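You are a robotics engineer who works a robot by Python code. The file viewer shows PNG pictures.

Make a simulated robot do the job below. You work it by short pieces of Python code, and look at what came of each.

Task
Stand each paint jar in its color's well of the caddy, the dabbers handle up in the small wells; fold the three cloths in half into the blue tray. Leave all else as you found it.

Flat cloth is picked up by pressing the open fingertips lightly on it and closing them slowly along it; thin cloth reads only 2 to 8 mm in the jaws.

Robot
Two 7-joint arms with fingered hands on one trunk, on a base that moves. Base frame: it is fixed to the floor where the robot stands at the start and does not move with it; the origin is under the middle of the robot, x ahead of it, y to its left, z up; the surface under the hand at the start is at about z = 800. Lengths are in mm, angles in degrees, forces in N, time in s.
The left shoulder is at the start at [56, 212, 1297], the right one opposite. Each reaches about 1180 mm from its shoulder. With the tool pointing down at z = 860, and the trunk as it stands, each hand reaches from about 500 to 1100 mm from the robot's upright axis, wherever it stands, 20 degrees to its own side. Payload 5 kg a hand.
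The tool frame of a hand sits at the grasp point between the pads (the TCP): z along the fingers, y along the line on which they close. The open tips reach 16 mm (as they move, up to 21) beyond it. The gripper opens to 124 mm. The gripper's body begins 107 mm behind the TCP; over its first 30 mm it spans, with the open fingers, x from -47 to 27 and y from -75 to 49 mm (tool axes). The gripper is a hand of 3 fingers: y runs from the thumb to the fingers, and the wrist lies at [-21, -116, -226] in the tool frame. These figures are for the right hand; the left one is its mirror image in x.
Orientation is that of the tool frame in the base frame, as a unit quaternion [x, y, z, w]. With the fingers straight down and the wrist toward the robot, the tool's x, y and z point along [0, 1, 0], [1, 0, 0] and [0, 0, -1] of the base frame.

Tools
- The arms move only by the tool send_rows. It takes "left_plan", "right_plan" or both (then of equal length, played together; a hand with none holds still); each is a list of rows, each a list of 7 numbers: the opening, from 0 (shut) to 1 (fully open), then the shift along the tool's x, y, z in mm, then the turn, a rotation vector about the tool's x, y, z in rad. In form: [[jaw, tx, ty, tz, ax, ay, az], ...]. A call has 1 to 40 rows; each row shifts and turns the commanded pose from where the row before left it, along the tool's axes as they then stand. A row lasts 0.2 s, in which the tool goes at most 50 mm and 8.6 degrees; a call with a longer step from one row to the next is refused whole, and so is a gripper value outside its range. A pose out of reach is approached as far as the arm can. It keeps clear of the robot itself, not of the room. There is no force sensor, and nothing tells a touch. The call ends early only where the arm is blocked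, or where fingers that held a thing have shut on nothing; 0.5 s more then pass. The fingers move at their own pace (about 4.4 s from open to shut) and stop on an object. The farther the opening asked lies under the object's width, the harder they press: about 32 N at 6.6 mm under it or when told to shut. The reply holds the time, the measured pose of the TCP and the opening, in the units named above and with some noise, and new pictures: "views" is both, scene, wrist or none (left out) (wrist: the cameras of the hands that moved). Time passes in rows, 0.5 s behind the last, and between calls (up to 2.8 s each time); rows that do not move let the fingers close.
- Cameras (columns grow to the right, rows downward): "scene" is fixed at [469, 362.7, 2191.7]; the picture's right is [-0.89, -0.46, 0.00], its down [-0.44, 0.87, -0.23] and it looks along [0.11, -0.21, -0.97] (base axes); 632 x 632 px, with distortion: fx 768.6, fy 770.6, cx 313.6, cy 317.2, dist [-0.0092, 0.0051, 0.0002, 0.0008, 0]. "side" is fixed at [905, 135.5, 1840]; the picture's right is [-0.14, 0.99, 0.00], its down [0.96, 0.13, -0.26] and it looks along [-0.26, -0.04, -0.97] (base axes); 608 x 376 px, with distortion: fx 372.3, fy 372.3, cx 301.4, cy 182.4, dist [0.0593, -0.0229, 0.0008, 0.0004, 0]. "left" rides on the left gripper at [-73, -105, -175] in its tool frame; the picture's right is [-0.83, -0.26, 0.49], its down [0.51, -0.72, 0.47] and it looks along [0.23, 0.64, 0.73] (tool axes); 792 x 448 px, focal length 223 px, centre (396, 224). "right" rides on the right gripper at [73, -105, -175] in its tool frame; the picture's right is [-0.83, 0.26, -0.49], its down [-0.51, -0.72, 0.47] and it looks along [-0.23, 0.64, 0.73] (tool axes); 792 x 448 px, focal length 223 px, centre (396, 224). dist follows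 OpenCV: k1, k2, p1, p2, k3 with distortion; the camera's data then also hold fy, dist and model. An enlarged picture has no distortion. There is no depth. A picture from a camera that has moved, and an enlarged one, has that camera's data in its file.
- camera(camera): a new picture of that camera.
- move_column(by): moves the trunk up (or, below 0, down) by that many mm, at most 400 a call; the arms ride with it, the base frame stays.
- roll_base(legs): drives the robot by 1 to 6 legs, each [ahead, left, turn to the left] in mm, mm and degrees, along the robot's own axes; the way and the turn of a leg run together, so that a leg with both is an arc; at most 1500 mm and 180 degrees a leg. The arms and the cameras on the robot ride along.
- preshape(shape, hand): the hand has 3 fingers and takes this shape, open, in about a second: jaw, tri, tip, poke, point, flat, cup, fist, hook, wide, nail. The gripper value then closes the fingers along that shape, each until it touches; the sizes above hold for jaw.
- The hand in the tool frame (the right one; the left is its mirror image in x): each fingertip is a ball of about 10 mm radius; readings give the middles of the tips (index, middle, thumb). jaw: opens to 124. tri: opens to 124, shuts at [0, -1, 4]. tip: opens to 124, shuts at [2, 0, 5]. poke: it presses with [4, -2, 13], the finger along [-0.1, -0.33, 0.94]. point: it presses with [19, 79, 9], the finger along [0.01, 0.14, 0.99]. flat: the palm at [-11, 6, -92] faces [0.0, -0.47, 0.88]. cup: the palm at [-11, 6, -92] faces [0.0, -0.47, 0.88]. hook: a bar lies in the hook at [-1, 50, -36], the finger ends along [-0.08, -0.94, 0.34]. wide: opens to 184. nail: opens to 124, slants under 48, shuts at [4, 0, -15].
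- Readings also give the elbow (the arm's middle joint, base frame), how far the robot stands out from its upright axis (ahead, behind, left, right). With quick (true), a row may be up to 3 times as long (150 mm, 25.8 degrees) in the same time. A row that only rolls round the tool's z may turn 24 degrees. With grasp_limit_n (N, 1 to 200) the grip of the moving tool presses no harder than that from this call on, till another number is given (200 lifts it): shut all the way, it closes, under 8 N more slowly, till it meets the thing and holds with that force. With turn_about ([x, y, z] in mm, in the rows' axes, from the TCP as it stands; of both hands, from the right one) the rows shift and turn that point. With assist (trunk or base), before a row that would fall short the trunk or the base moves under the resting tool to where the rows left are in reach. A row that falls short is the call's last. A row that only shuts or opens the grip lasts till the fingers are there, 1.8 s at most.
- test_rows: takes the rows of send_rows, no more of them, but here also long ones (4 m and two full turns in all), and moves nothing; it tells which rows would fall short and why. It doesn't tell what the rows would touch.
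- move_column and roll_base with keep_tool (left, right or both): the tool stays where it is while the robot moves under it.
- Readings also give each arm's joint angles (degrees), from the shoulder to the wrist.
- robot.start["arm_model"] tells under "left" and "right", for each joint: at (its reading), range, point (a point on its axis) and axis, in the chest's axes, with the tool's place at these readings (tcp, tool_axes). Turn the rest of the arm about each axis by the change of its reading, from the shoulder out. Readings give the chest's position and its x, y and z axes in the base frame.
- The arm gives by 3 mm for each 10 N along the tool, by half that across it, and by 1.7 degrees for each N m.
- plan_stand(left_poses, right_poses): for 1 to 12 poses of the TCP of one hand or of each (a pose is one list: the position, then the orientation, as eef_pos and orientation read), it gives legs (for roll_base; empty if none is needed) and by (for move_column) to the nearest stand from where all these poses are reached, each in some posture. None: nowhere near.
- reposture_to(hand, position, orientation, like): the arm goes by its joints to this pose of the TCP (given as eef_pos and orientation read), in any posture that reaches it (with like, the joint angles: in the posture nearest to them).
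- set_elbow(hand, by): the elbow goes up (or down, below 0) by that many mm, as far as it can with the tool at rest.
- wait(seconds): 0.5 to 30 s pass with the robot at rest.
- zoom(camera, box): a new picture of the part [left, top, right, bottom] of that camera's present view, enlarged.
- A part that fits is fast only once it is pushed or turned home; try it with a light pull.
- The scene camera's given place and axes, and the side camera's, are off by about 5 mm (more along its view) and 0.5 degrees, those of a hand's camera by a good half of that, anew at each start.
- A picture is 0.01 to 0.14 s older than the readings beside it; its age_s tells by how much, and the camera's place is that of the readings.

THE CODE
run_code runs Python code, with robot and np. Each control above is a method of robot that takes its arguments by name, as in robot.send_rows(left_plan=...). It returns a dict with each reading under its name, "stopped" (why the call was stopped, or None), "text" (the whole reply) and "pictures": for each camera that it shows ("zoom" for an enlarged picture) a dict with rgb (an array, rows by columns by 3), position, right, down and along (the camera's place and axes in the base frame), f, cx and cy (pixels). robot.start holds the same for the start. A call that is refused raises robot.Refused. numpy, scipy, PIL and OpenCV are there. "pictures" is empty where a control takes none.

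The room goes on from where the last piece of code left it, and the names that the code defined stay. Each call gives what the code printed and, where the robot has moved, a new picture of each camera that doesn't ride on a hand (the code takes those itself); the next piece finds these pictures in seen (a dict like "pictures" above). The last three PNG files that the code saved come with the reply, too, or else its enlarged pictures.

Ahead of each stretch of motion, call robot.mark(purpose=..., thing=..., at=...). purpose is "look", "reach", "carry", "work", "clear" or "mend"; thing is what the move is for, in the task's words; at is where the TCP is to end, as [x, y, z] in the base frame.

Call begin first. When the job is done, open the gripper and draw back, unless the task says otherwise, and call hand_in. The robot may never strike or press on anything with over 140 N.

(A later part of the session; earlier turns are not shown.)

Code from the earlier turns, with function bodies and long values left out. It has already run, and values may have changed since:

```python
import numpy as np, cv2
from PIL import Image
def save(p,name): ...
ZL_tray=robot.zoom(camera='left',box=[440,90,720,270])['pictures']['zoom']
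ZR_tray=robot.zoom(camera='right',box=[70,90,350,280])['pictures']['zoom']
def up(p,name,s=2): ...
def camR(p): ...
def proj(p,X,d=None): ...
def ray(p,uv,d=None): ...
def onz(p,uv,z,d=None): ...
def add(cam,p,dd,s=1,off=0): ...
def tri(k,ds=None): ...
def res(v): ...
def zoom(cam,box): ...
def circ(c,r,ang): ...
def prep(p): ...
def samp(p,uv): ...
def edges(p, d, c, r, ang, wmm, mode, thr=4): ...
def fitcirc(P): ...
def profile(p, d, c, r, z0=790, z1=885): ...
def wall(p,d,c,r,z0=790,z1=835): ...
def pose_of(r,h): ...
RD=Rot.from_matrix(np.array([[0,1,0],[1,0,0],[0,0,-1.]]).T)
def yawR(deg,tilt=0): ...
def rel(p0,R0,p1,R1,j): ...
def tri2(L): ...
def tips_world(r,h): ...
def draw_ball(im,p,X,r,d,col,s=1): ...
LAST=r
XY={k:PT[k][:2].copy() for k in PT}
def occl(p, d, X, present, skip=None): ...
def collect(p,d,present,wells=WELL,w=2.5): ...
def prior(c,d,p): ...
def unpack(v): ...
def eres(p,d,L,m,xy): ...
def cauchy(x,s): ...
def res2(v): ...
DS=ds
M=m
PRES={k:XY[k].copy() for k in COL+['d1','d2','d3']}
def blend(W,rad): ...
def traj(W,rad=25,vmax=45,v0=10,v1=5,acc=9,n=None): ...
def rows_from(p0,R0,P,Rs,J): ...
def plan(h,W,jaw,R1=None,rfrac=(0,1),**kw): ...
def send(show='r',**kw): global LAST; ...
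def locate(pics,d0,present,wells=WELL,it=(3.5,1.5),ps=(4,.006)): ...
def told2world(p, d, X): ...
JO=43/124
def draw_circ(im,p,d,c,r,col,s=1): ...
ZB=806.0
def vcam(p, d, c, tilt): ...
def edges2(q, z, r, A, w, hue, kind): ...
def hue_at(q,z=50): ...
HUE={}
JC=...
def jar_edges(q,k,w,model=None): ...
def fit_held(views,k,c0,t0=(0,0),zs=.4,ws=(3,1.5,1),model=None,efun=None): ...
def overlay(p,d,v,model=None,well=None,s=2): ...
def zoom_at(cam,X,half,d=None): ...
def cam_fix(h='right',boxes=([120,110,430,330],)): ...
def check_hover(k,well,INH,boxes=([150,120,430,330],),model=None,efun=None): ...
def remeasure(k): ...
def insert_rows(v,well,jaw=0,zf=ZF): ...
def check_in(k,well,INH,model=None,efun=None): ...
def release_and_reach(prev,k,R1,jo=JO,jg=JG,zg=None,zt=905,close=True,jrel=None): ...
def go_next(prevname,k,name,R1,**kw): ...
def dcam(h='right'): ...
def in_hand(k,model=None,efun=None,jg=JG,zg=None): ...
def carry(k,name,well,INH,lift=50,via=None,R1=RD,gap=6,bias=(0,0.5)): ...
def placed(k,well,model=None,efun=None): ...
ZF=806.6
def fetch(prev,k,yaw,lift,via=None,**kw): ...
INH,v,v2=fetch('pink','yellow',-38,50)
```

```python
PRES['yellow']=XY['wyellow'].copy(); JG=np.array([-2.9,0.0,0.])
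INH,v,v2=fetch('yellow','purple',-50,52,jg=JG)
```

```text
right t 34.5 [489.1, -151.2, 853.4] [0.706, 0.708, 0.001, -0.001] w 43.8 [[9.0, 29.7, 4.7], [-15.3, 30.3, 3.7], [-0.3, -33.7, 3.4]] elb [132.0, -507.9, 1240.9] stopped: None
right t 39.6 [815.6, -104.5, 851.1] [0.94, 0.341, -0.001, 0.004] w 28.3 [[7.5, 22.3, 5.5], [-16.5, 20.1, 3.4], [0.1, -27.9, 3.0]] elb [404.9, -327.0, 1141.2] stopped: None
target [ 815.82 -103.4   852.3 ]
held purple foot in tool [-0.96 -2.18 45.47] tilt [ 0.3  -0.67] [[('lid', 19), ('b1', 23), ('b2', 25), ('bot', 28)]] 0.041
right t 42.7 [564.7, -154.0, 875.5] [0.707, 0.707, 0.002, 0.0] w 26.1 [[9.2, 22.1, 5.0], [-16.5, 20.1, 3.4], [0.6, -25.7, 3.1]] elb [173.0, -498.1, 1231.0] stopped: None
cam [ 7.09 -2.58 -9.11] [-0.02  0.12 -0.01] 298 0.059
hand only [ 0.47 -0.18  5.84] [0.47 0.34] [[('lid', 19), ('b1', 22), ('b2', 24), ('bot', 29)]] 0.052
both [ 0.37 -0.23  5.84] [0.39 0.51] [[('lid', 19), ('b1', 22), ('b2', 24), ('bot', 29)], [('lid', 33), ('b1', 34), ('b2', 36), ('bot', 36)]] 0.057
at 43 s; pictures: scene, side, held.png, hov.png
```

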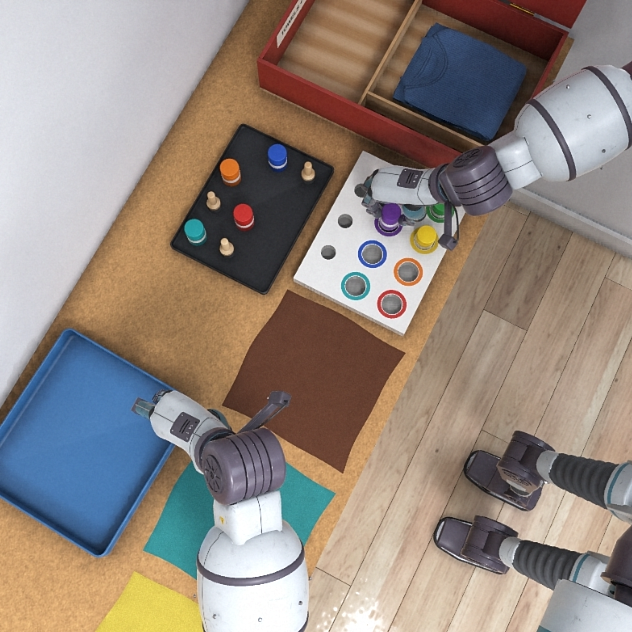

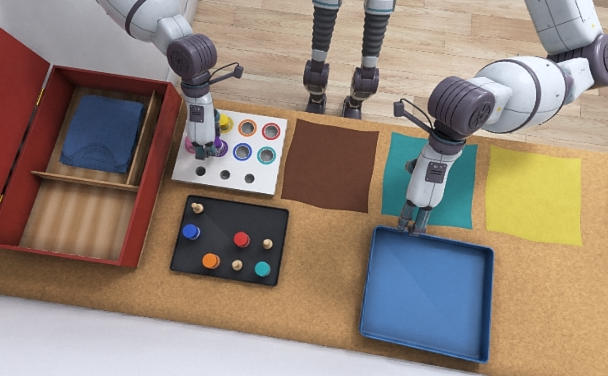

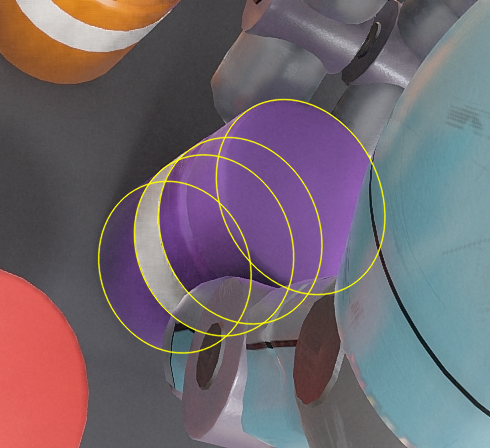

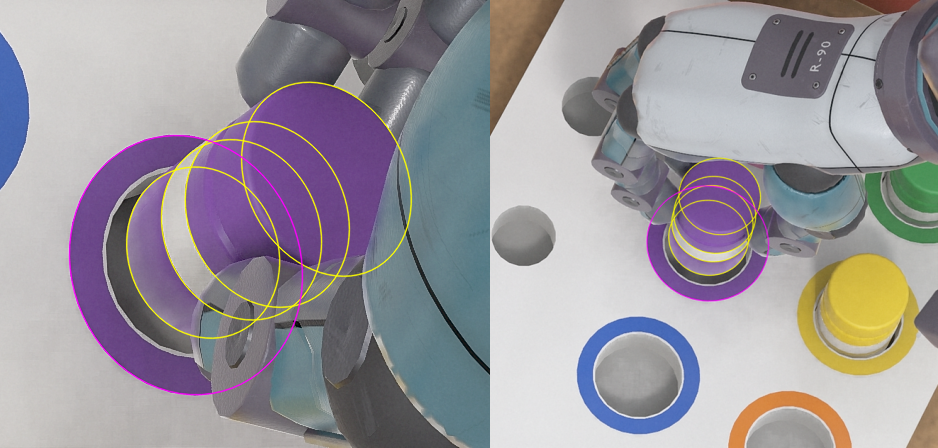

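```python
r=send(right_plan=insert_rows(v2,'wpurple',zf=ZF))
vi=check_in('purple','wpurple',INH)
for k in ('red','orange','blue','teal'):
    x=remeasure(k); PRES[k]=x[:2].copy(); XY[k]=x[:2].copy()
```

```text
right t 44.4 [564.7, -153.8, 853.0] [0.707, 0.707, 0.003, -0.001] w 26.3 [[9.2, 22.1, 5.0], [-16.5, 20.1, 3.4], [0.6, -25.7, 3.1]] elb [177.1, -494.8, 1223.0] stopped: None
seated [ 1.17 -0.7   1.29] [-0.61 -0.21] [[('lid', 20), ('b1', 22)], [('lid', 27), ('b1', 34)]] 0.035
red moved [0.08 0.07 0.3 ] [ 0.07 -0.22] [[('lid', 36), ('b1', 36), ('b2', 36), ('bot', 36)], [('lid', 36), ('b1', 34), ('b2', 35), ('bot', 33)]] 0.045
orange moved [0.01 0.   0.46] [ 0.06 -0.17] [[('lid', 36), ('b1', 36), ('b2', 36), ('bot', 36)], [('lid', 36), ('b1', 36), ('b2', 36), ('bot', 36)]] 0.049
blue moved [-0.01 -0.16  0.27] [-0.18 -0.23] [[('lid', 36), ('b1', 36), ('b2', 36), ('bot', 36)], [('lid', 36), ('b1', 36), ('b2', 36), ('bot', 36)]] 0.052
teal moved [0.13 0.04 0.61] [ 0.1  -0.33] [[('lid', 36), ('b1', 36), ('b2', 36), ('bot', 36)], [('lid', 36), ('b1', 35), ('b2', 25), ('bot', 26)]] 0.046
at 44 s; pictures: scene, side, in.png
```

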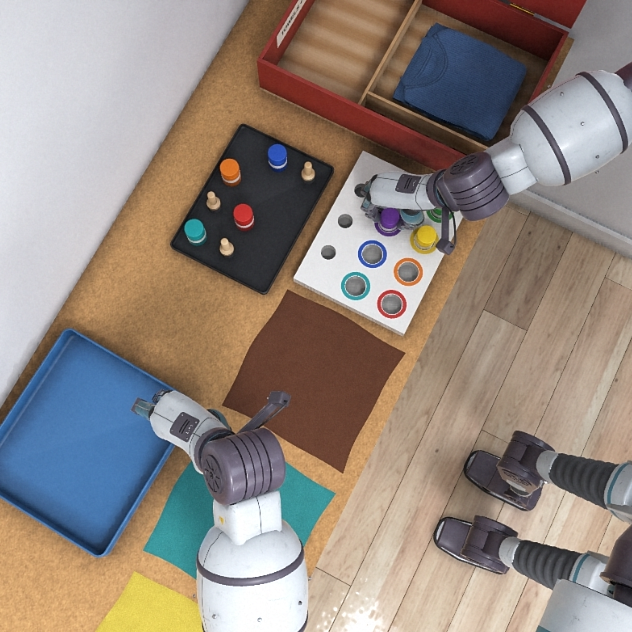

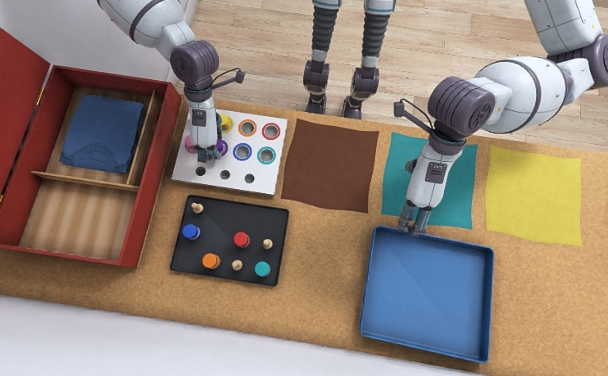

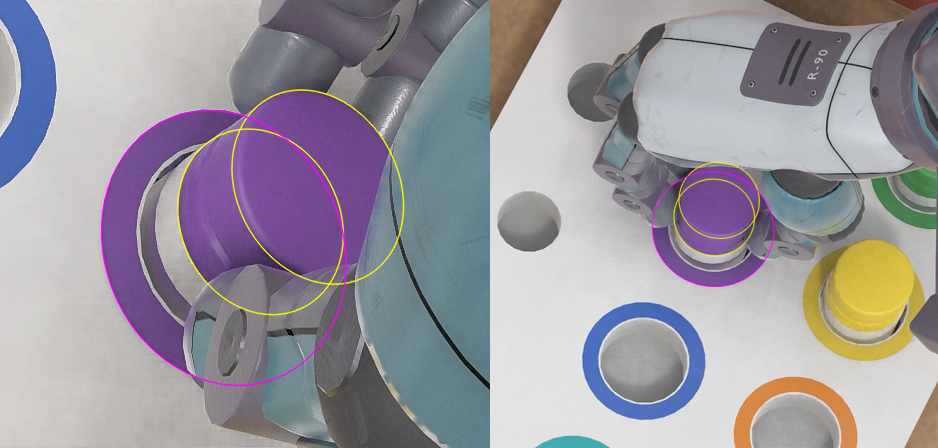

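```python
PRES['purple']=XY['wpurple'].copy()
INH,v,v2=fetch('purple','orange',0,45,jg=JG)
```

```text
right t 45.8 [564.9, -154.0, 852.8] [0.707, 0.707, 0.003, -0.001] w 43.0 [[8.1, 30.4, 4.0], [-15.2, 31.5, 4.9], [-0.2, -33.1, 2.6]] elb [177.1, -494.8, 1223.0] stopped: None
right t 50.7 [875.5, -104.3, 850.4] [0.707, 0.707, -0.001, -0.001] w 28.3 [[7.6, 23.7, 5.1], [-15.8, 21.2, 3.1], [0.1, -26.5, 3.0]] elb [391.9, -354.0, 1167.1] stopped: None
target [ 876.09 -104.59  852.3 ]
held orange foot in tool [-2.36 -0.47 44.39] tilt [-0.34  0.25] [[('lid', 18), ('b1', 22), ('b2', 23), ('bot', 27)]] 0.037
right t 53.9 [489.4, -82.0, 874.6] [0.707, 0.708, -0.003, -0.001] w 27.8 [[8.9, 22.7, 4.3], [-14.9, 19.5, 4.9], [0.6, -25.9, 3.3]] elb [188.0, -489.9, 1210.1] stopped: None
cam [ 7.27 -2.55 -9.25] [-0.1   0.01  0.01] 191 0.071
hand only [1.01 0.72 6.75] [ 0.41 -0.69] [[('lid', 18), ('b1', 22), ('b2', 24), ('bot', 28)]] 0.051
both [0.65 0.67 7.17] [ 0.4  -0.56] [[('lid', 18), ('b1', 22), ('b2', 23), ('bot', 28)], [('lid', 9), ('b1', 32), ('b2', 34), ('bot', 36)]] 0.07
at 54 s; pictures: scene, side, held.png, hov.png
```

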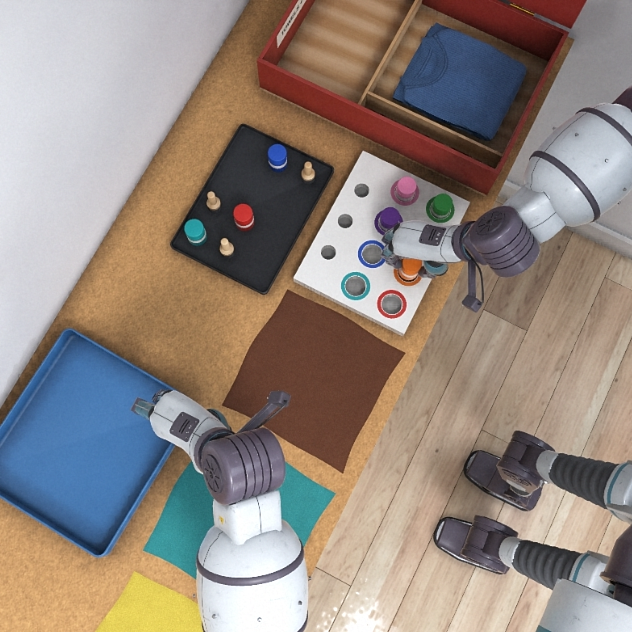

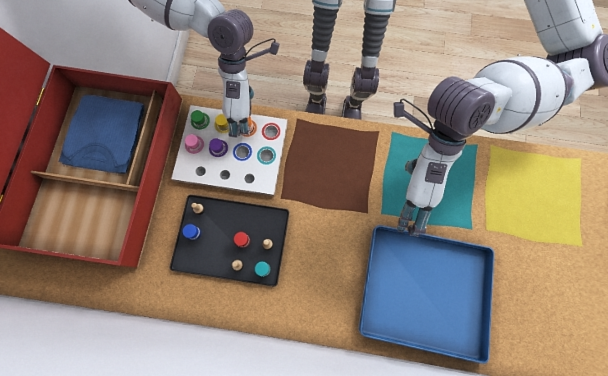

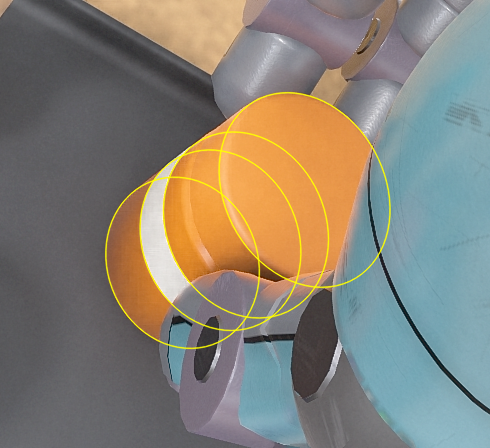

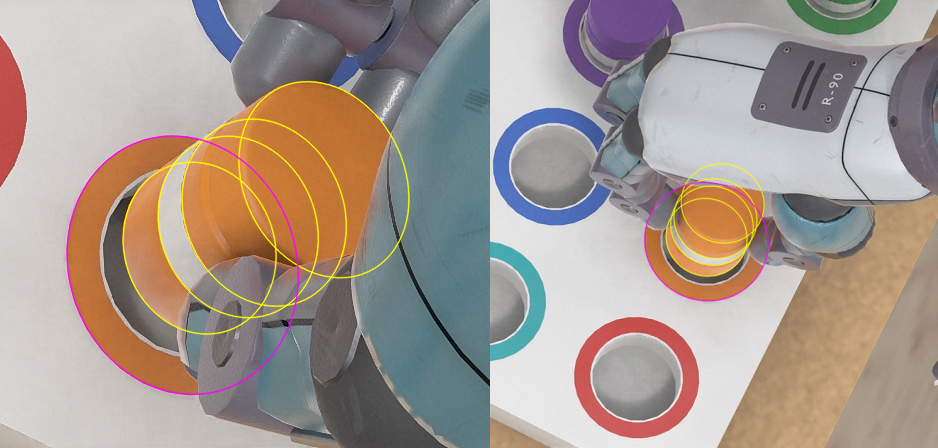

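```python
def seat(k,v2,INH):
    w=v2.copy(); w[0]+=.4
    r=send(right_plan=insert_rows(w,'w'+k,zf=ZF)); vi=check_in(k,'w'+k,INH)
    ok=not r['stopped'] and abs(vi[2]-ZF)<2.5 and np.hypot(*(vi[:2]-XY['w'+k]))<2.2
    if ok: PRES[k]=XY['w'+k].copy()
    return ok
if seat('orange',v2,INH):
    INH,v,v2=fetch('orange','blue',-35,50,via=[(765,-118)],jg=JG)
```

```text
right t 55.3 [488.1, -82.9, 851.2] [0.707, 0.708, -0.002, -0.002] w 28.1 [[8.9, 22.7, 4.3], [-14.9, 19.5, 4.9], [0.6, -25.9, 3.3]] elb [190.0, -488.0, 1201.0] stopped: None
seated [-0.15 -0.61  0.41] [-0.35 -0.3 ] [[('lid', 18), ('b1', 22)], [('lid', 8), ('b1', 32)]] 0.042
right t 56.5 [488.0, -82.8, 850.5] [0.707, 0.708, -0.002, -0.002] w 43.2 [[9.8, 31.7, 4.2], [-16.4, 30.8, 5.2], [0.6, -32.8, 5.0]] elb [190.0, -488.0, 1201.0] stopped: None
right t 61.3 [811.0, -173.1, 852.6] [0.887, 0.463, 0.001, 0.0] w 27.8 [[8.9, 22.0, 5.9], [-15.0, 18.9, 4.1], [0.2, -27.0, 3.1]] elb [354.9, -386.0, 1158.1] stopped: None
target [ 811.06 -172.5   852.3 ]
held blue foot in tool [-1.84 -2.04 46.62] tilt [-0.55  1.06] [[('lid', 24), ('b1', 22), ('b2', 24), ('bot', 28)]] 0.033
right t 64.2 [565.6, -82.8, 875.5] [0.708, 0.706, -0.001, 0.001] w 26.4 [[8.9, 22.0, 5.9], [-15.9, 19.8, 5.3], [0.2, -27.0, 3.1]] elb [227.7, -474.1, 1199.0] stopped: None
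cam [ 7.51 -2.69 -9.39] [-0.09  0.06  0.03] 161 0.05
hand only [ 0.79 -0.29  4.66] [-1.77  0.66] [[('lid', 22), ('b1', 22), ('b2', 24), ('bot', 28)]] 0.038
both [ 0.84 -0.39  4.42] [-1.76  0.8 ] [[('lid', 22), ('b1', 22), ('b2', 24), ('bot', 28)], [('lid', 11), ('b1', 34), ('b2', 35), ('bot', 36)]] 0.044
at 64 s; pictures: scene, side, in.png, held.png, hov.png
```

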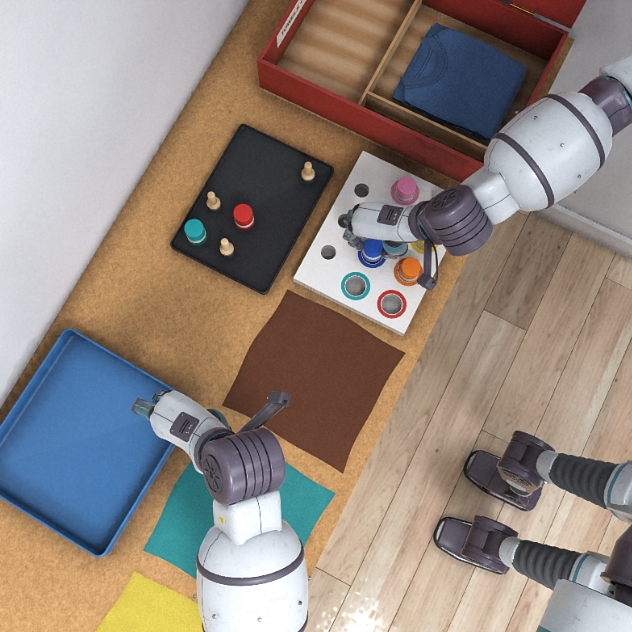

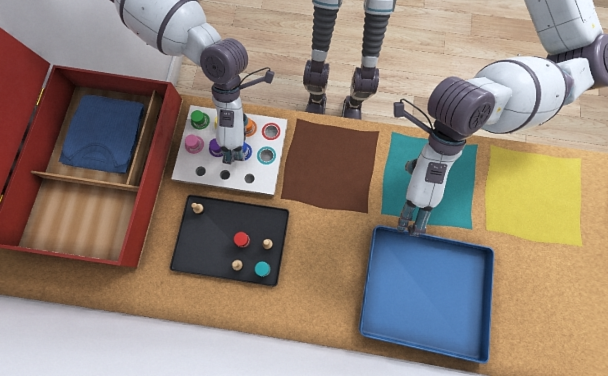

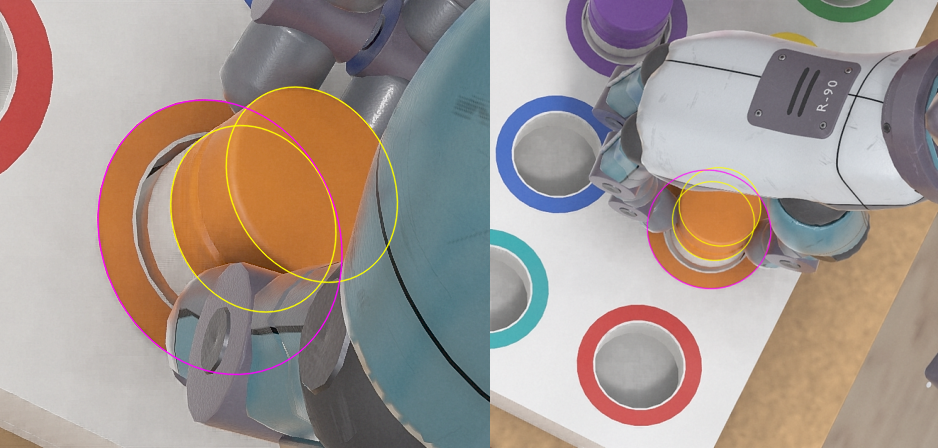

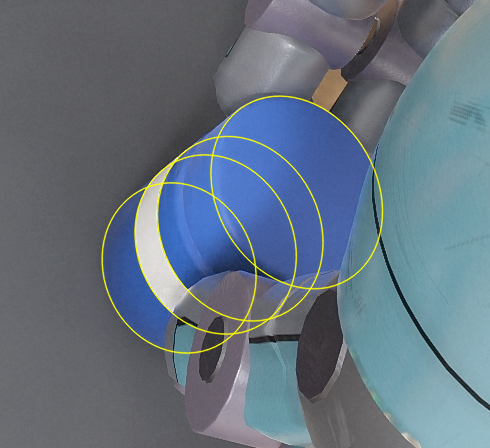

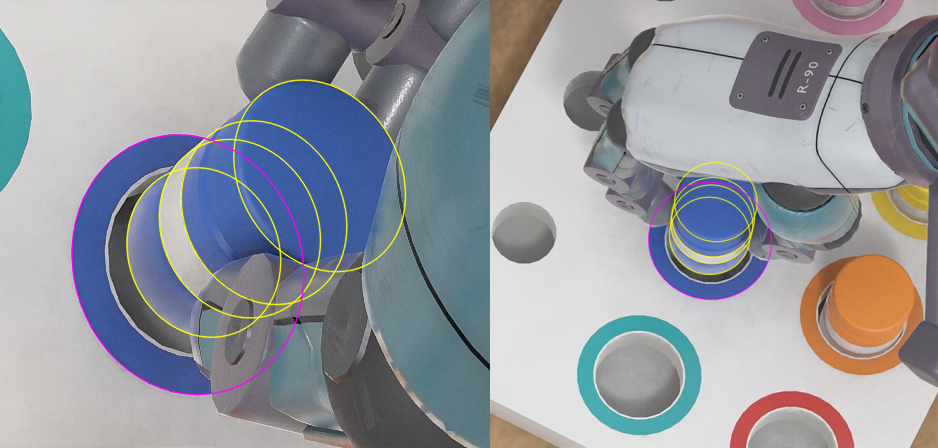

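```python
if seat('blue',v2,INH):
    INH,v,v2=fetch('blue','red',-35,48,jg=JG)
```

```text
right t 65.6 [564.8, -81.7, 854.9] [0.708, 0.706, -0.001, 0.001] w 26.7 [[8.9, 22.0, 5.9], [-15.9, 19.8, 5.3], [0.2, -27.0, 3.1]] elb [230.0, -470.9, 1190.0] stopped: None
seated [ 0.96 -0.63  1.38] [-3.5  -0.86] [[('lid', 21), ('b1', 21)], [('lid', 10), ('b1', 34)]] 0.045
right t 67.0 [564.5, -81.7, 854.8] [0.708, 0.706, -0.001, 0.001] w 42.8 [[9.4, 31.1, 5.0], [-15.6, 31.8, 5.3], [0.4, -32.4, 4.1]] elb [230.0, -470.9, 1190.0] stopped: None
right t 71.3 [811.6, -37.0, 851.8] [0.887, 0.462, 0.0, 0.0] w 27.0 [[8.1, 22.7, 5.0], [-15.3, 21.5, 3.7], [0.1, -25.6, 3.1]] elb [410.9, -315.0, 1134.0] stopped: None
target [812.45 -36.42 852.3 ]
held red foot in tool [-1.26 -1.01 46.02] tilt [-0.07  0.38] [[('lid', 20), ('b1', 22), ('b2', 24), ('bot', 28)]] 0.034
right t 74.3 [490.2, -13.1, 875.8] [0.708, 0.706, 0.001, 0.0] w 25.7 [[9.7, 22.6, 5.2], [-16.1, 20.6, 4.8], [-0.7, -24.4, 3.2]] elb [252.1, -455.1, 1167.1] stopped: None
cam [ 7.78 -2.62 -9.27] [-0.15  0.08  0.15] 58 0.073
hand only [1.14 0.03 5.84] [-0.25  0.22] [[('lid', 20), ('b1', 23), ('b2', 24), ('bot', 29)]] 0.035
both [ 1.28 -0.2   5.32] [-0.18  0.49] [[('lid', 20), ('b1', 22), ('b2', 24), ('bot', 29)], [('lid', 3), ('b1', 33), ('b2', 35), ('bot', 36)]] 0.057
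at 74 s; pictures: scene, side, in.png, held.png, hov.png
```

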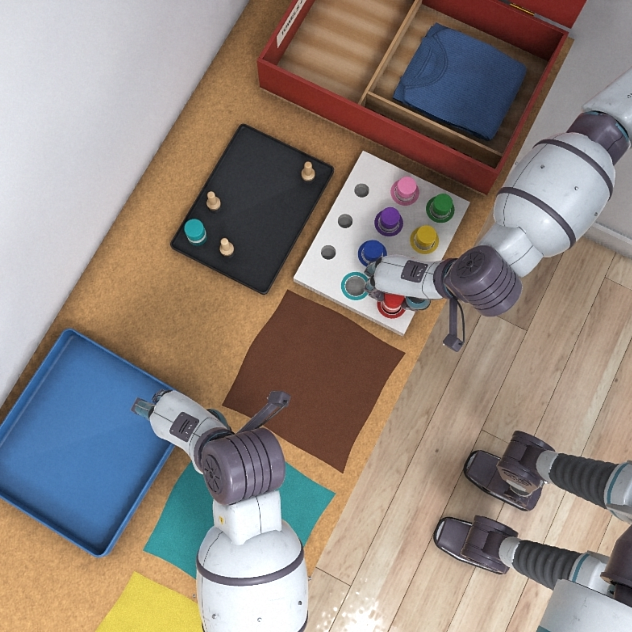

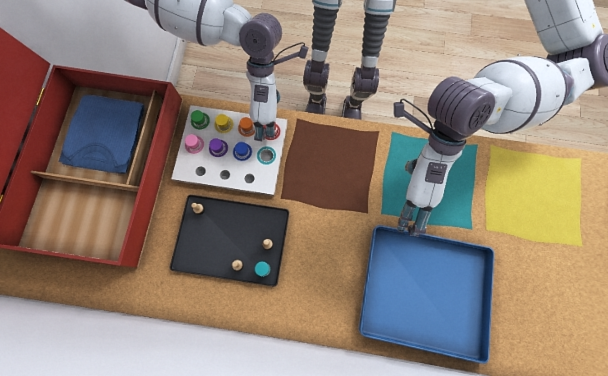

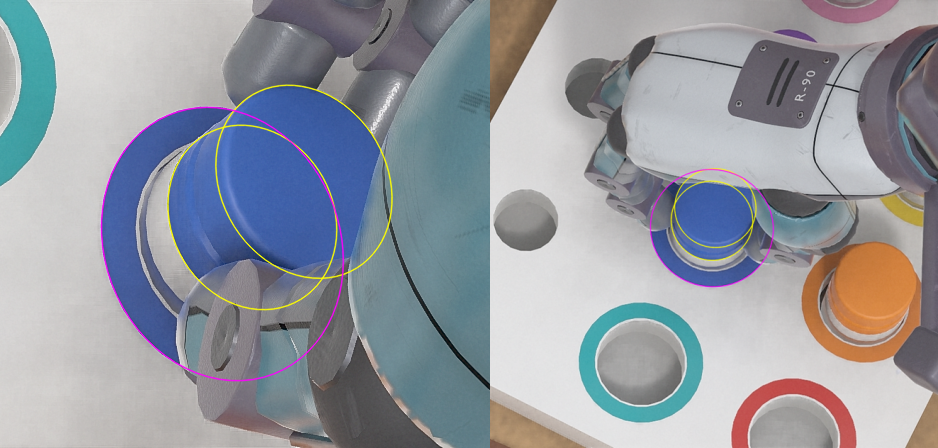

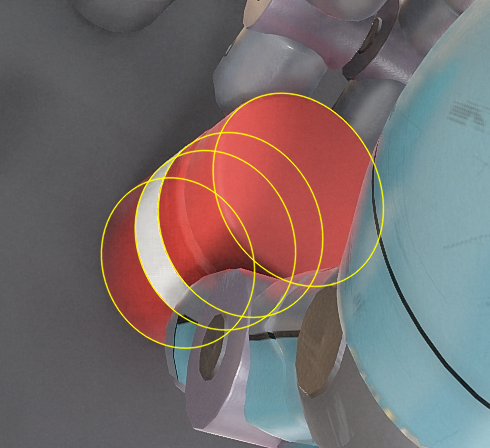

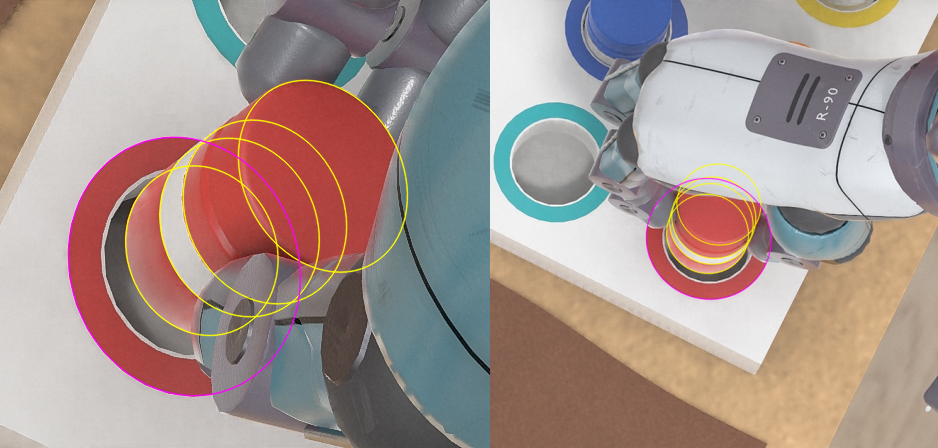

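```python
placed('blue','wblue')
if seat('red',v2,INH):
    INH,v,v2=fetch('red','teal',-35,80,jg=JG)
```

```text
blue in well [-0.03  1.41  0.98] [-0.32 -0.11] [[('lid', 33), ('b1', 25)], [('lid', 33), ('b1', 36)]] 0.06
right t 75.8 [488.4, -12.7, 853.7] [0.708, 0.706, 0.001, 0.0] w 25.7 [[9.7, 22.6, 5.2], [-16.1, 20.6, 4.8], [-0.7, -24.4, 3.2]] elb [253.1, -453.1, 1161.0] stopped: None
seated [-0.73 -0.16  0.9 ] [-1.    0.31] [[('lid', 23), ('b1', 22)], [('lid', 4), ('b1', 32)]] 0.043
right t 77.2 [488.5, -12.7, 853.7] [0.708, 0.706, 0.001, 0.0] w 42.1 [[9.0, 31.5, 4.8], [-15.7, 31.0, 5.2], [0.0, -32.3, 4.7]] elb [253.1, -453.1, 1161.0] stopped: None
right t 82.1 [879.6, 31.9, 852.4] [0.886, 0.464, 0.0, 0.001] w 24.8 [[10.0, 20.0, 5.2], [-16.2, 20.9, 5.2], [0.6, -26.7, 4.0]] elb [462.1, -232.0, 1132.0] stopped: None
target [879.11  30.86 852.3 ]
held teal foot in tool [-3.96 -2.32 46.55] tilt [-0.09  0.64] [[('lid', 19), ('b1', 21), ('b2', 23), ('bot', 27)]] 0.04
right t 85.3 [565.7, -11.4, 875.0] [0.708, 0.706, 0.001, -0.002] w 23.8 [[10.0, 20.0, 5.2], [-16.2, 20.9, 5.2], [0.7, -25.2, 4.0]] elb [282.9, -438.1, 1165.2] stopped: None
cam [ 7.08 -2.57 -9.38] [-0.14 -0.04  0.12] 29 0.064
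hand only [-0.32 -0.69  4.57] [-0.96  0.9 ] [[('lid', 19), ('b1', 20), ('b2', 22), ('bot', 27)]] 0.039
both [-0.22 -0.77  4.25] [-0.9   1.04] [[('lid', 19), ('b1', 20), ('b2', 22), ('bot', 27)], [('lid', 1), ('b1', 33), ('b2', 32), ('bot', 33)]] 0.043
at 85 s; pictures: scene, side, in.png, held.png, hov.png
```

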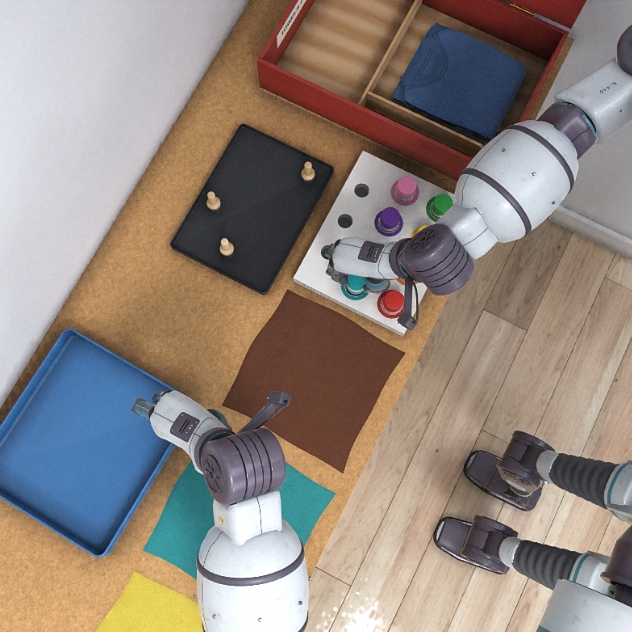

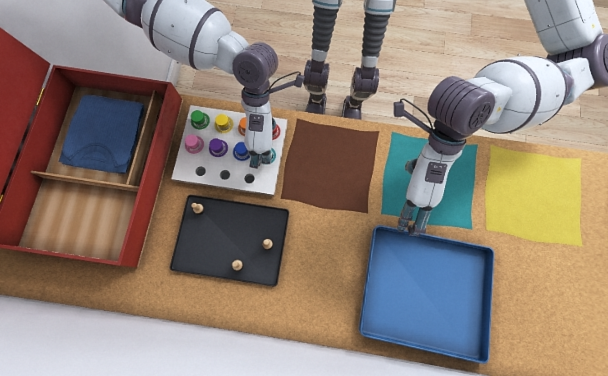

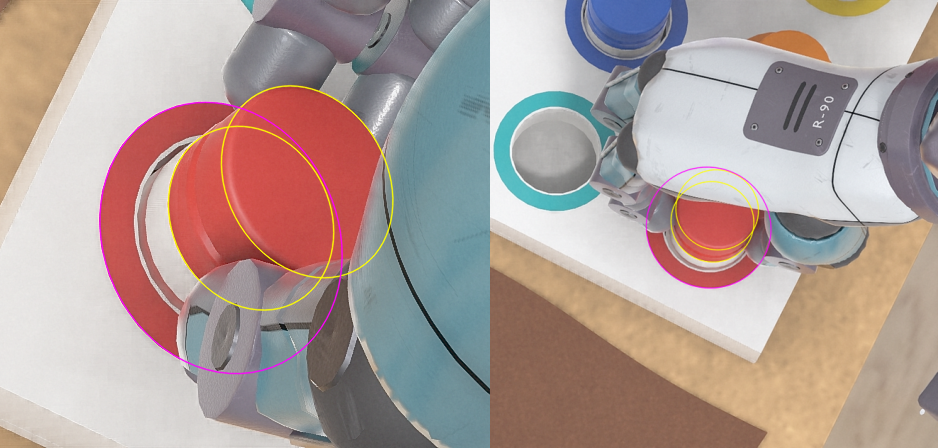

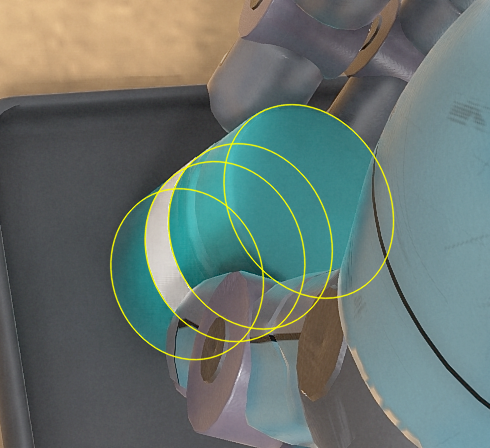

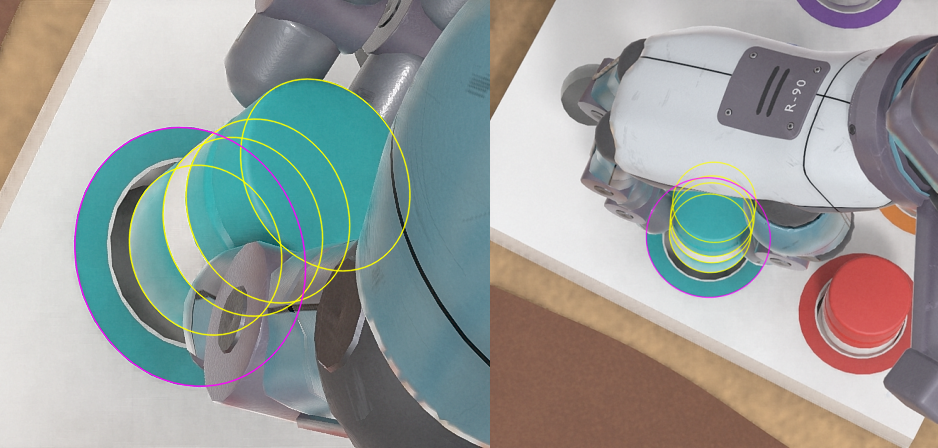

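```python
ok=seat('teal',v2,INH); print(ok)
# dabber model from the start pictures
q=vcam(ZL_tray,DS['L'],np.r_[XY['d1'],ZB],(0,0)); I=samp(q,proj(q,np.array([[0,0,50.],[0,0,45],[0,0,55]]))); h=(I-I.mean(1,keepdims=True)).mean(0); 
for k in ('d1','d2','d3'): HUE[k]=h/np.linalg.norm(h)
ims=[]
for p,dd,k in ((ZL_tray,DS['L'],'d1'),(ZR_tray,DS['R'],'d3'),(ZR_tray,DS['R'],'d1'),(zoom_at('scene',np.r_[XY['d1'],835],53,DS['S']),DS['S'],'d1')):
    q=vcam(p,dd,np.r_[XY[k],ZB],(0,0)); C=q['position']; a0=np.arctan2(C[1],C[0])
    # orthographic-like view : plane through the axis, facing the camera
    e=np.array([-np.sin(a0),np.cos(a0),0]); U,Z=np.meshgrid(np.arange(-20,20,.125),np.arange(90,-35,-.2))
    X=U[...,None]*e+Z[...,None]*np.array([0,0,1.]); im=samp(q,proj(q,X.reshape(-1,3)).reshape(*U.shape,2)); im=(255*(im/255)**.5).astype(np.uint8).copy()
    for u in (-15,-13,-6.5,0,6.5,13,15): cv2.line(im,(int((u+20)*8),0),(int((u+20)*8),625),(255,0,0) if abs(u)<15 else (0,0,255),1)
    for z in range(-30,90,10): cv2.putText(im,str(z),(0,int((90-z)*5)+4),0,.4,(255,255,0),1)
    print(k,'elev',np.degrees(np.arctan2(C[2]-25,np.hypot(C[0],C[1])))); ims.append(im)
Image.fromarray(np.hstack(ims)).save('a.png')
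```

```text
right t 86.9 [566.3, -10.2, 854.5] [0.708, 0.706, 0.001, -0.002] w 23.8 [[10.0, 20.0, 5.2], [-15.7, 20.2, 4.5], [0.7, -25.2, 4.0]] elb [283.0, -435.1, 1154.9] stopped: None
seated [-0.06 -0.29 -0.17] [-1.41  2.11] [[('lid', 19), ('b1', 19)], [('lid', 1), ('b1', 29)]] 0.045
True
d1 elev 47.19234311660643
d3 elev 44.69634159978596
d1 elev 63.370044537073156
d1 elev 66.18736032218386
at 87 s; pictures: scene, side, in.png, a.png
```

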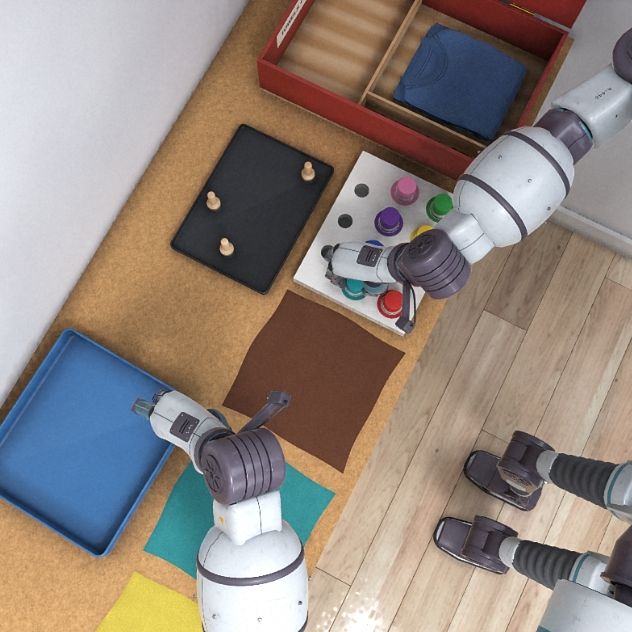

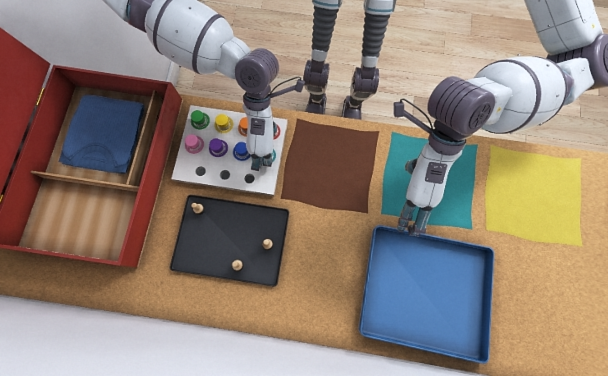

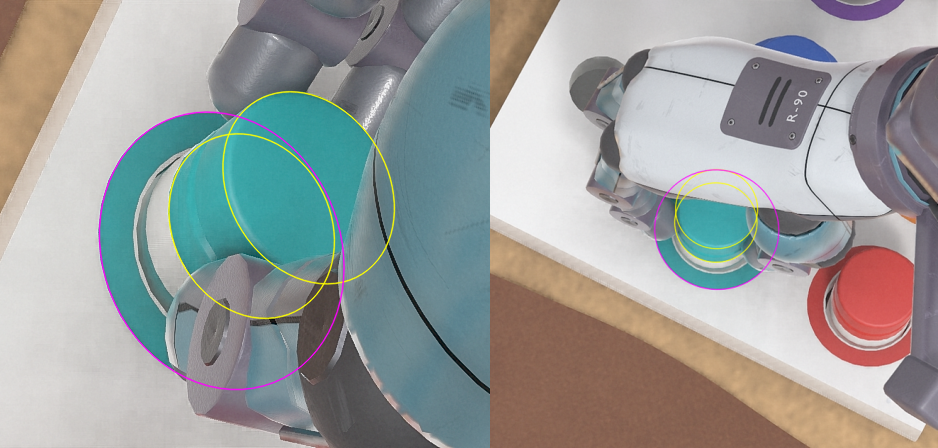

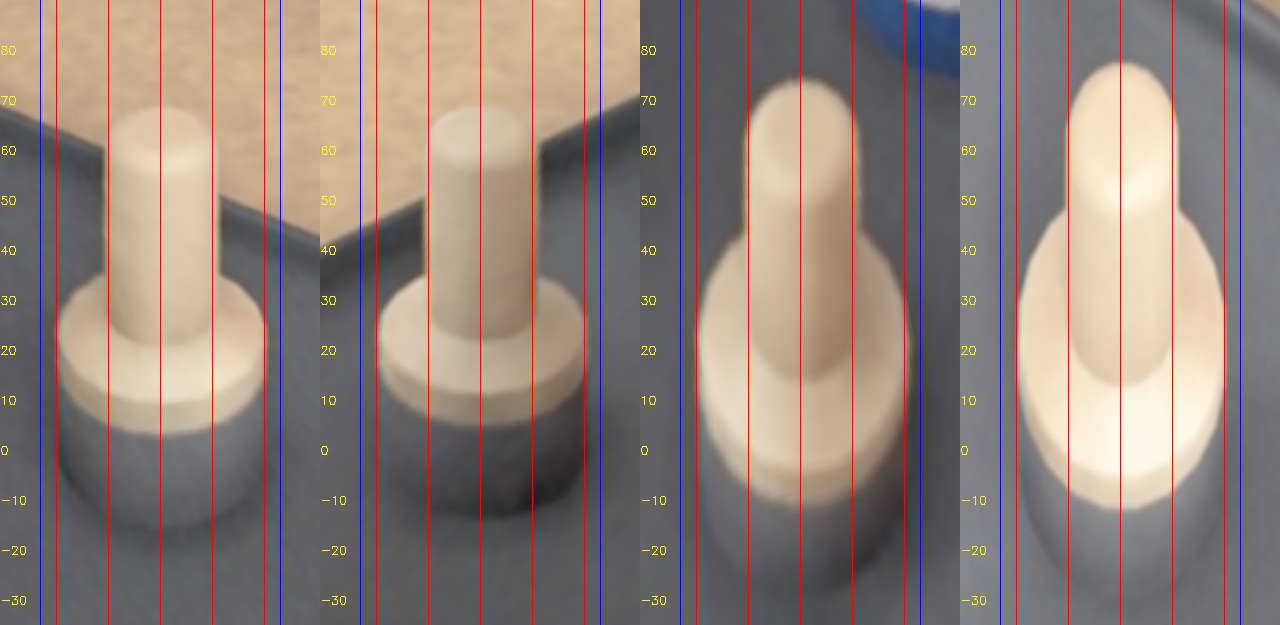

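```python
DC=[('top',62.5,6.4,0,1.3,'out'),('cb',18.0,13.05,np.pi,1.3,'out'),('ct1',24.0,13.05,1.1,.4,'out'),('ct2',24.0,13.05,-1.1,.4,'out')]
def chk(k,views,v,model):
    for p,dd in views:
        q=vcam(p,dd,v[:3],v[3:]); s=''
        for nm,z,rr,e in jar_edges(q,k,1.5,model):
            if len(e)>3: Q=onz(q,e,z); x=np.hypot(Q[:,0],Q[:,1])-rr; s+=f' {nm} {len(e)} {np.median(x):.2f}'
        print('  ',s)
for k in ('d1','d2','d3'):
    c0=np.r_[XY[k],ZB+.2]; vs=[(zoom_at('scene',c0+[0,0,25],53,DS['S']),DS['S']),(zoom_at('side',c0+[0,0,25],32,DS['D']),DS['D'])]
    v,n,e=fit_held(vs,k,c0,ws=(2,1),model=DC); print(k,v[:3],np.degrees(v[3:]),n,round(e,3)); chk(k,vs+[(ZL_tray,DS['L']),(ZR_tray,DS['R'])],v,DC)
    PRES[k]=v[:2]+np.array([v[4],-v[3]])*35
```

```text
d1 [ 743.54 -173.92  805.62] [ 0.68 -0.3 ] [[('top', 36), ('cb', 36), ('ct1', 36), ('ct2', 36)], [('top', 36), ('cb', 36), ('ct1', 36), ('ct2', 36)]] 0.115
    top 36 -0.01 cb 36 -0.14 ct1 36 -0.15 ct2 36 -0.10
    top 36 0.09 cb 36 -0.38 ct1 36 -0.06 ct2 36 -0.08
    top 11 -0.69 cb 36 -0.18 ct1 36 -0.07 ct2 36 -0.11
    top 36 0.64 cb 36 -0.37 ct1 36 0.02 ct2 36 -0.01
d2 [876.59 -39.16 806.4 ] [0.71 0.11] [[('top', 36), ('cb', 36), ('ct1', 36), ('ct2', 36)], [('top', 32), ('cb', 36), ('ct1', 36), ('ct2', 36)]] 0.104
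    top 36 0.00 cb 36 -0.25 ct1 36 -0.07 ct2 36 -0.09
    top 32 0.14 cb 36 -0.34 ct1 36 -0.08 ct2 36 -0.05
    cb 36 0.14 ct1 36 -0.23 ct2 36 -0.07
    cb 36 0.07 ct1 36 -0.42 ct2 36 -0.06
d3 [811.25  29.38 805.94] [0.73 0.18] [[('top', 36), ('cb', 36), ('ct1', 36), ('ct2', 36)], [('top', 22), ('cb', 36), ('ct1', 36), ('ct2', 36)]] 0.122
    top 36 0.01 cb 36 -0.28 ct1 36 -0.07 ct2 36 -0.10
    top 19 0.68 cb 36 -0.33 ct1 36 -0.06 ct2 36 -0.12
    top 36 0.17 cb 36 -0.10 ct1 36 -0.12 ct2 36 0.02
    cb 36 -0.20 ct1 36 -0.23 ct2 36 -0.01
at 87 s; pictures: 276_zoom.png, 278_zoom.png, 280_zoom.png
```

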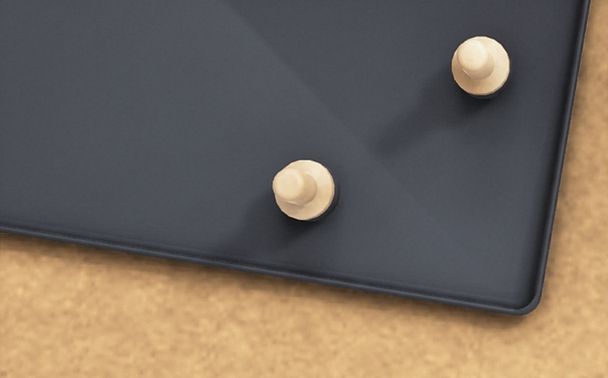

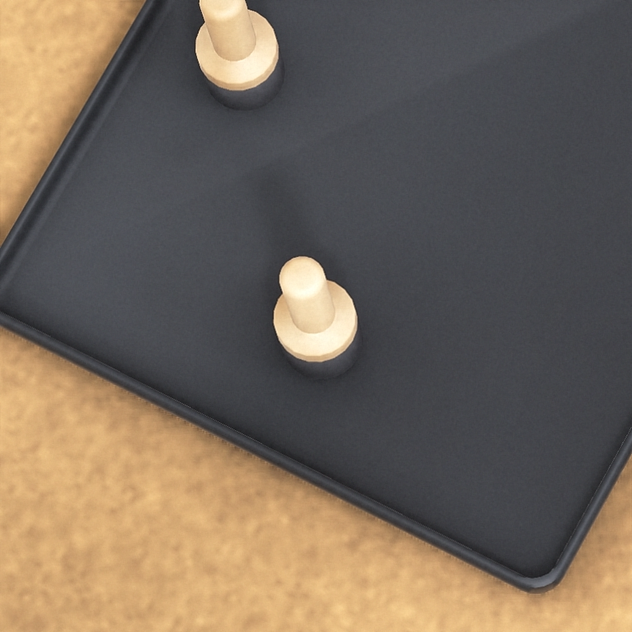

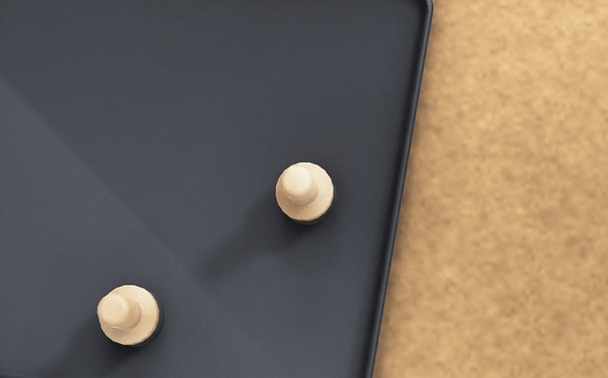

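```python
DC=[('top',61.8,6.75,0,1.3,'out'),('cb',18.0,12.85,np.pi,1.3,'out'),('ct1',24.0,12.95,1.1,.4,'out'),('ct2',24.0,12.95,-1.1,.4,'out')]
DG=np.array([-3.0,0.5,0]); ZD=861.0; DO=28/124
rows,tgt=release_and_reach(['teal paint jar'],'d1',RD,jo=DO,jrel=JO,jg=DG,zg=ZD,zt=907)
print(robot.test_rows(right_plan=rows)['text'][:60])
send(right_plan=rows[:1])
robot.mark(purpose='reach',thing='dabber',at=[float(x) for x in tgt])
r=send(right_plan=rows[1:]+[[0,0,0,0,0,0,0]],grasp_limit_n=9); print(tgt)
INH,TL=in_hand('d1',model=DC,jg=DG)
```

```text
every row is in reach
right fingertips at the last pose, as 
right t 88.2 [566.3, -10.2, 854.5] [0.708, 0.706, 0.001, -0.002] w 42.2 [[8.2, 31.7, 4.8], [-15.7, 31.2, 5.3], [0.9, -32.9, 4.3]] elb [283.0, -435.1, 1154.9] stopped: None
right t 92.8 [742.7, -171.1, 862.3] [0.707, 0.707, -0.002, 0.002] w 4.9 [[7.6, 11.2, 5.1], [-14.6, 8.4, 4.3], [-0.2, -11.4, 3.3]] elb [280.9, -448.0, 1194.0] stopped: None
[ 742.86 -171.34  861.  ]
held d1 foot in tool [-3.33 -0.27 56.08] tilt [-0.06  3.81] [[('top', 36), ('cb', 28), ('ct1', 36), ('ct2', 0)]] 0.048
at 93 s; pictures: scene, side, held.png
```

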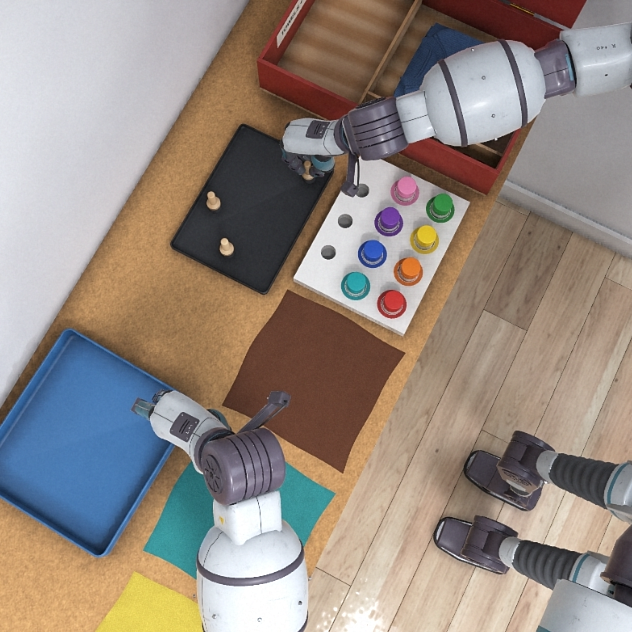

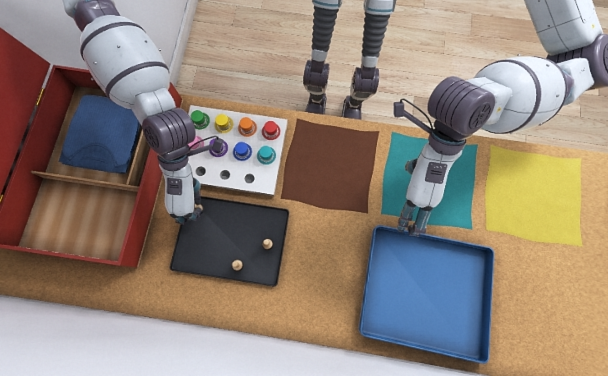

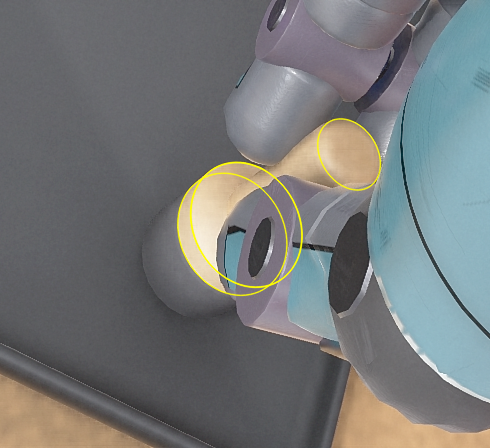

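```python
def check_hover(k,well,INH,boxes=([150,120,430,330],),model=None,efun=None,t0=(0,0)):
    pics=[zoom('right',b) for b in boxes]; d0=dcam(); d,n,e=locate(pics,d0+[0,-.7,0,0,0,0],PRES,it=(3,2,1.2),ps=(1.5,.002)); print('cam',d[:3]-d0[:3],np.degrees(d[3:]),n,round(e,3))
    p0,R0=pose_of(LAST,'right'); c0=p0+R0.apply(INH)+d[:3]-d0[:3]
    ph=zoom_at('right',c0+[0,0,20],45,d); ps=zoom_at('scene',c0+[0,0,20],53,DS['S'])
    v,n,e=fit_held([(ph,d)],k,c0,t0,model=model,efun=efun); print('hand only',v[:3]-np.r_[XY[well],M['zc']],np.degrees(v[3:]),n,round(e,3))
    v2,n,e=fit_held([(ph,d),(ps,DS['S'])],k,v[:3],v[3:],zs=1,ws=(1.5,1),model=model,efun=efun); print('both',v2[:3]-np.r_[XY[well],M['zc']],np.degrees(v2[3:]),n,round(e,3))
    mm=(model+[('foot',0,13)]) if model else None
    a=overlay(ph,d,v2,mm,well,1)[:,150:640]; b=cv2.resize(overlay(ps,DS['S'],v2,mm,well,1),(448,448),interpolation=cv2.INTER_AREA)
    Image.fromarray(np.hstack([a,b])).resize((1407,672),Image.LANCZOS).save('hov.png')
    return v,v2
p0,R0=pose_of(LAST,'right')
ok=carry('d1','dabber','ws1',INH,lift=42,R1=TL.inv()*R0,bias=(0,1.0))
v,v2=check_hover('d1','ws1',INH,boxes=([150,200,430,448],),model=DC)
```

```text
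right t 94.8 [633.4, -187.5, 885.3] [0.707, 0.707, 0.02, 0.025] w 4.4 [[7.6, 11.2, 5.1], [-15.4, 8.2, 3.6], [-0.2, -11.4, 3.3]] elb [187.1, -493.0, 1224.1] stopped: None
cam [-0.29 -0.98 -0.12] [-0.04  0.11  0.02] 221 0.043
hand only [-1.38 -0.48  5.65] [-0.2   0.84] [[('top', 30), ('cb', 28), ('ct1', 36), ('ct2', 0)]] 0.036
both [-1.73 -0.35  6.67] [-0.66  0.29] [[('top', 32), ('cb', 28), ('ct1', 36), ('ct2', 0)], [('top', 36), ('cb', 31), ('ct1', 0), ('ct2', 0)]] 0.073
at 95 s; pictures: scene, side, hov.png
```

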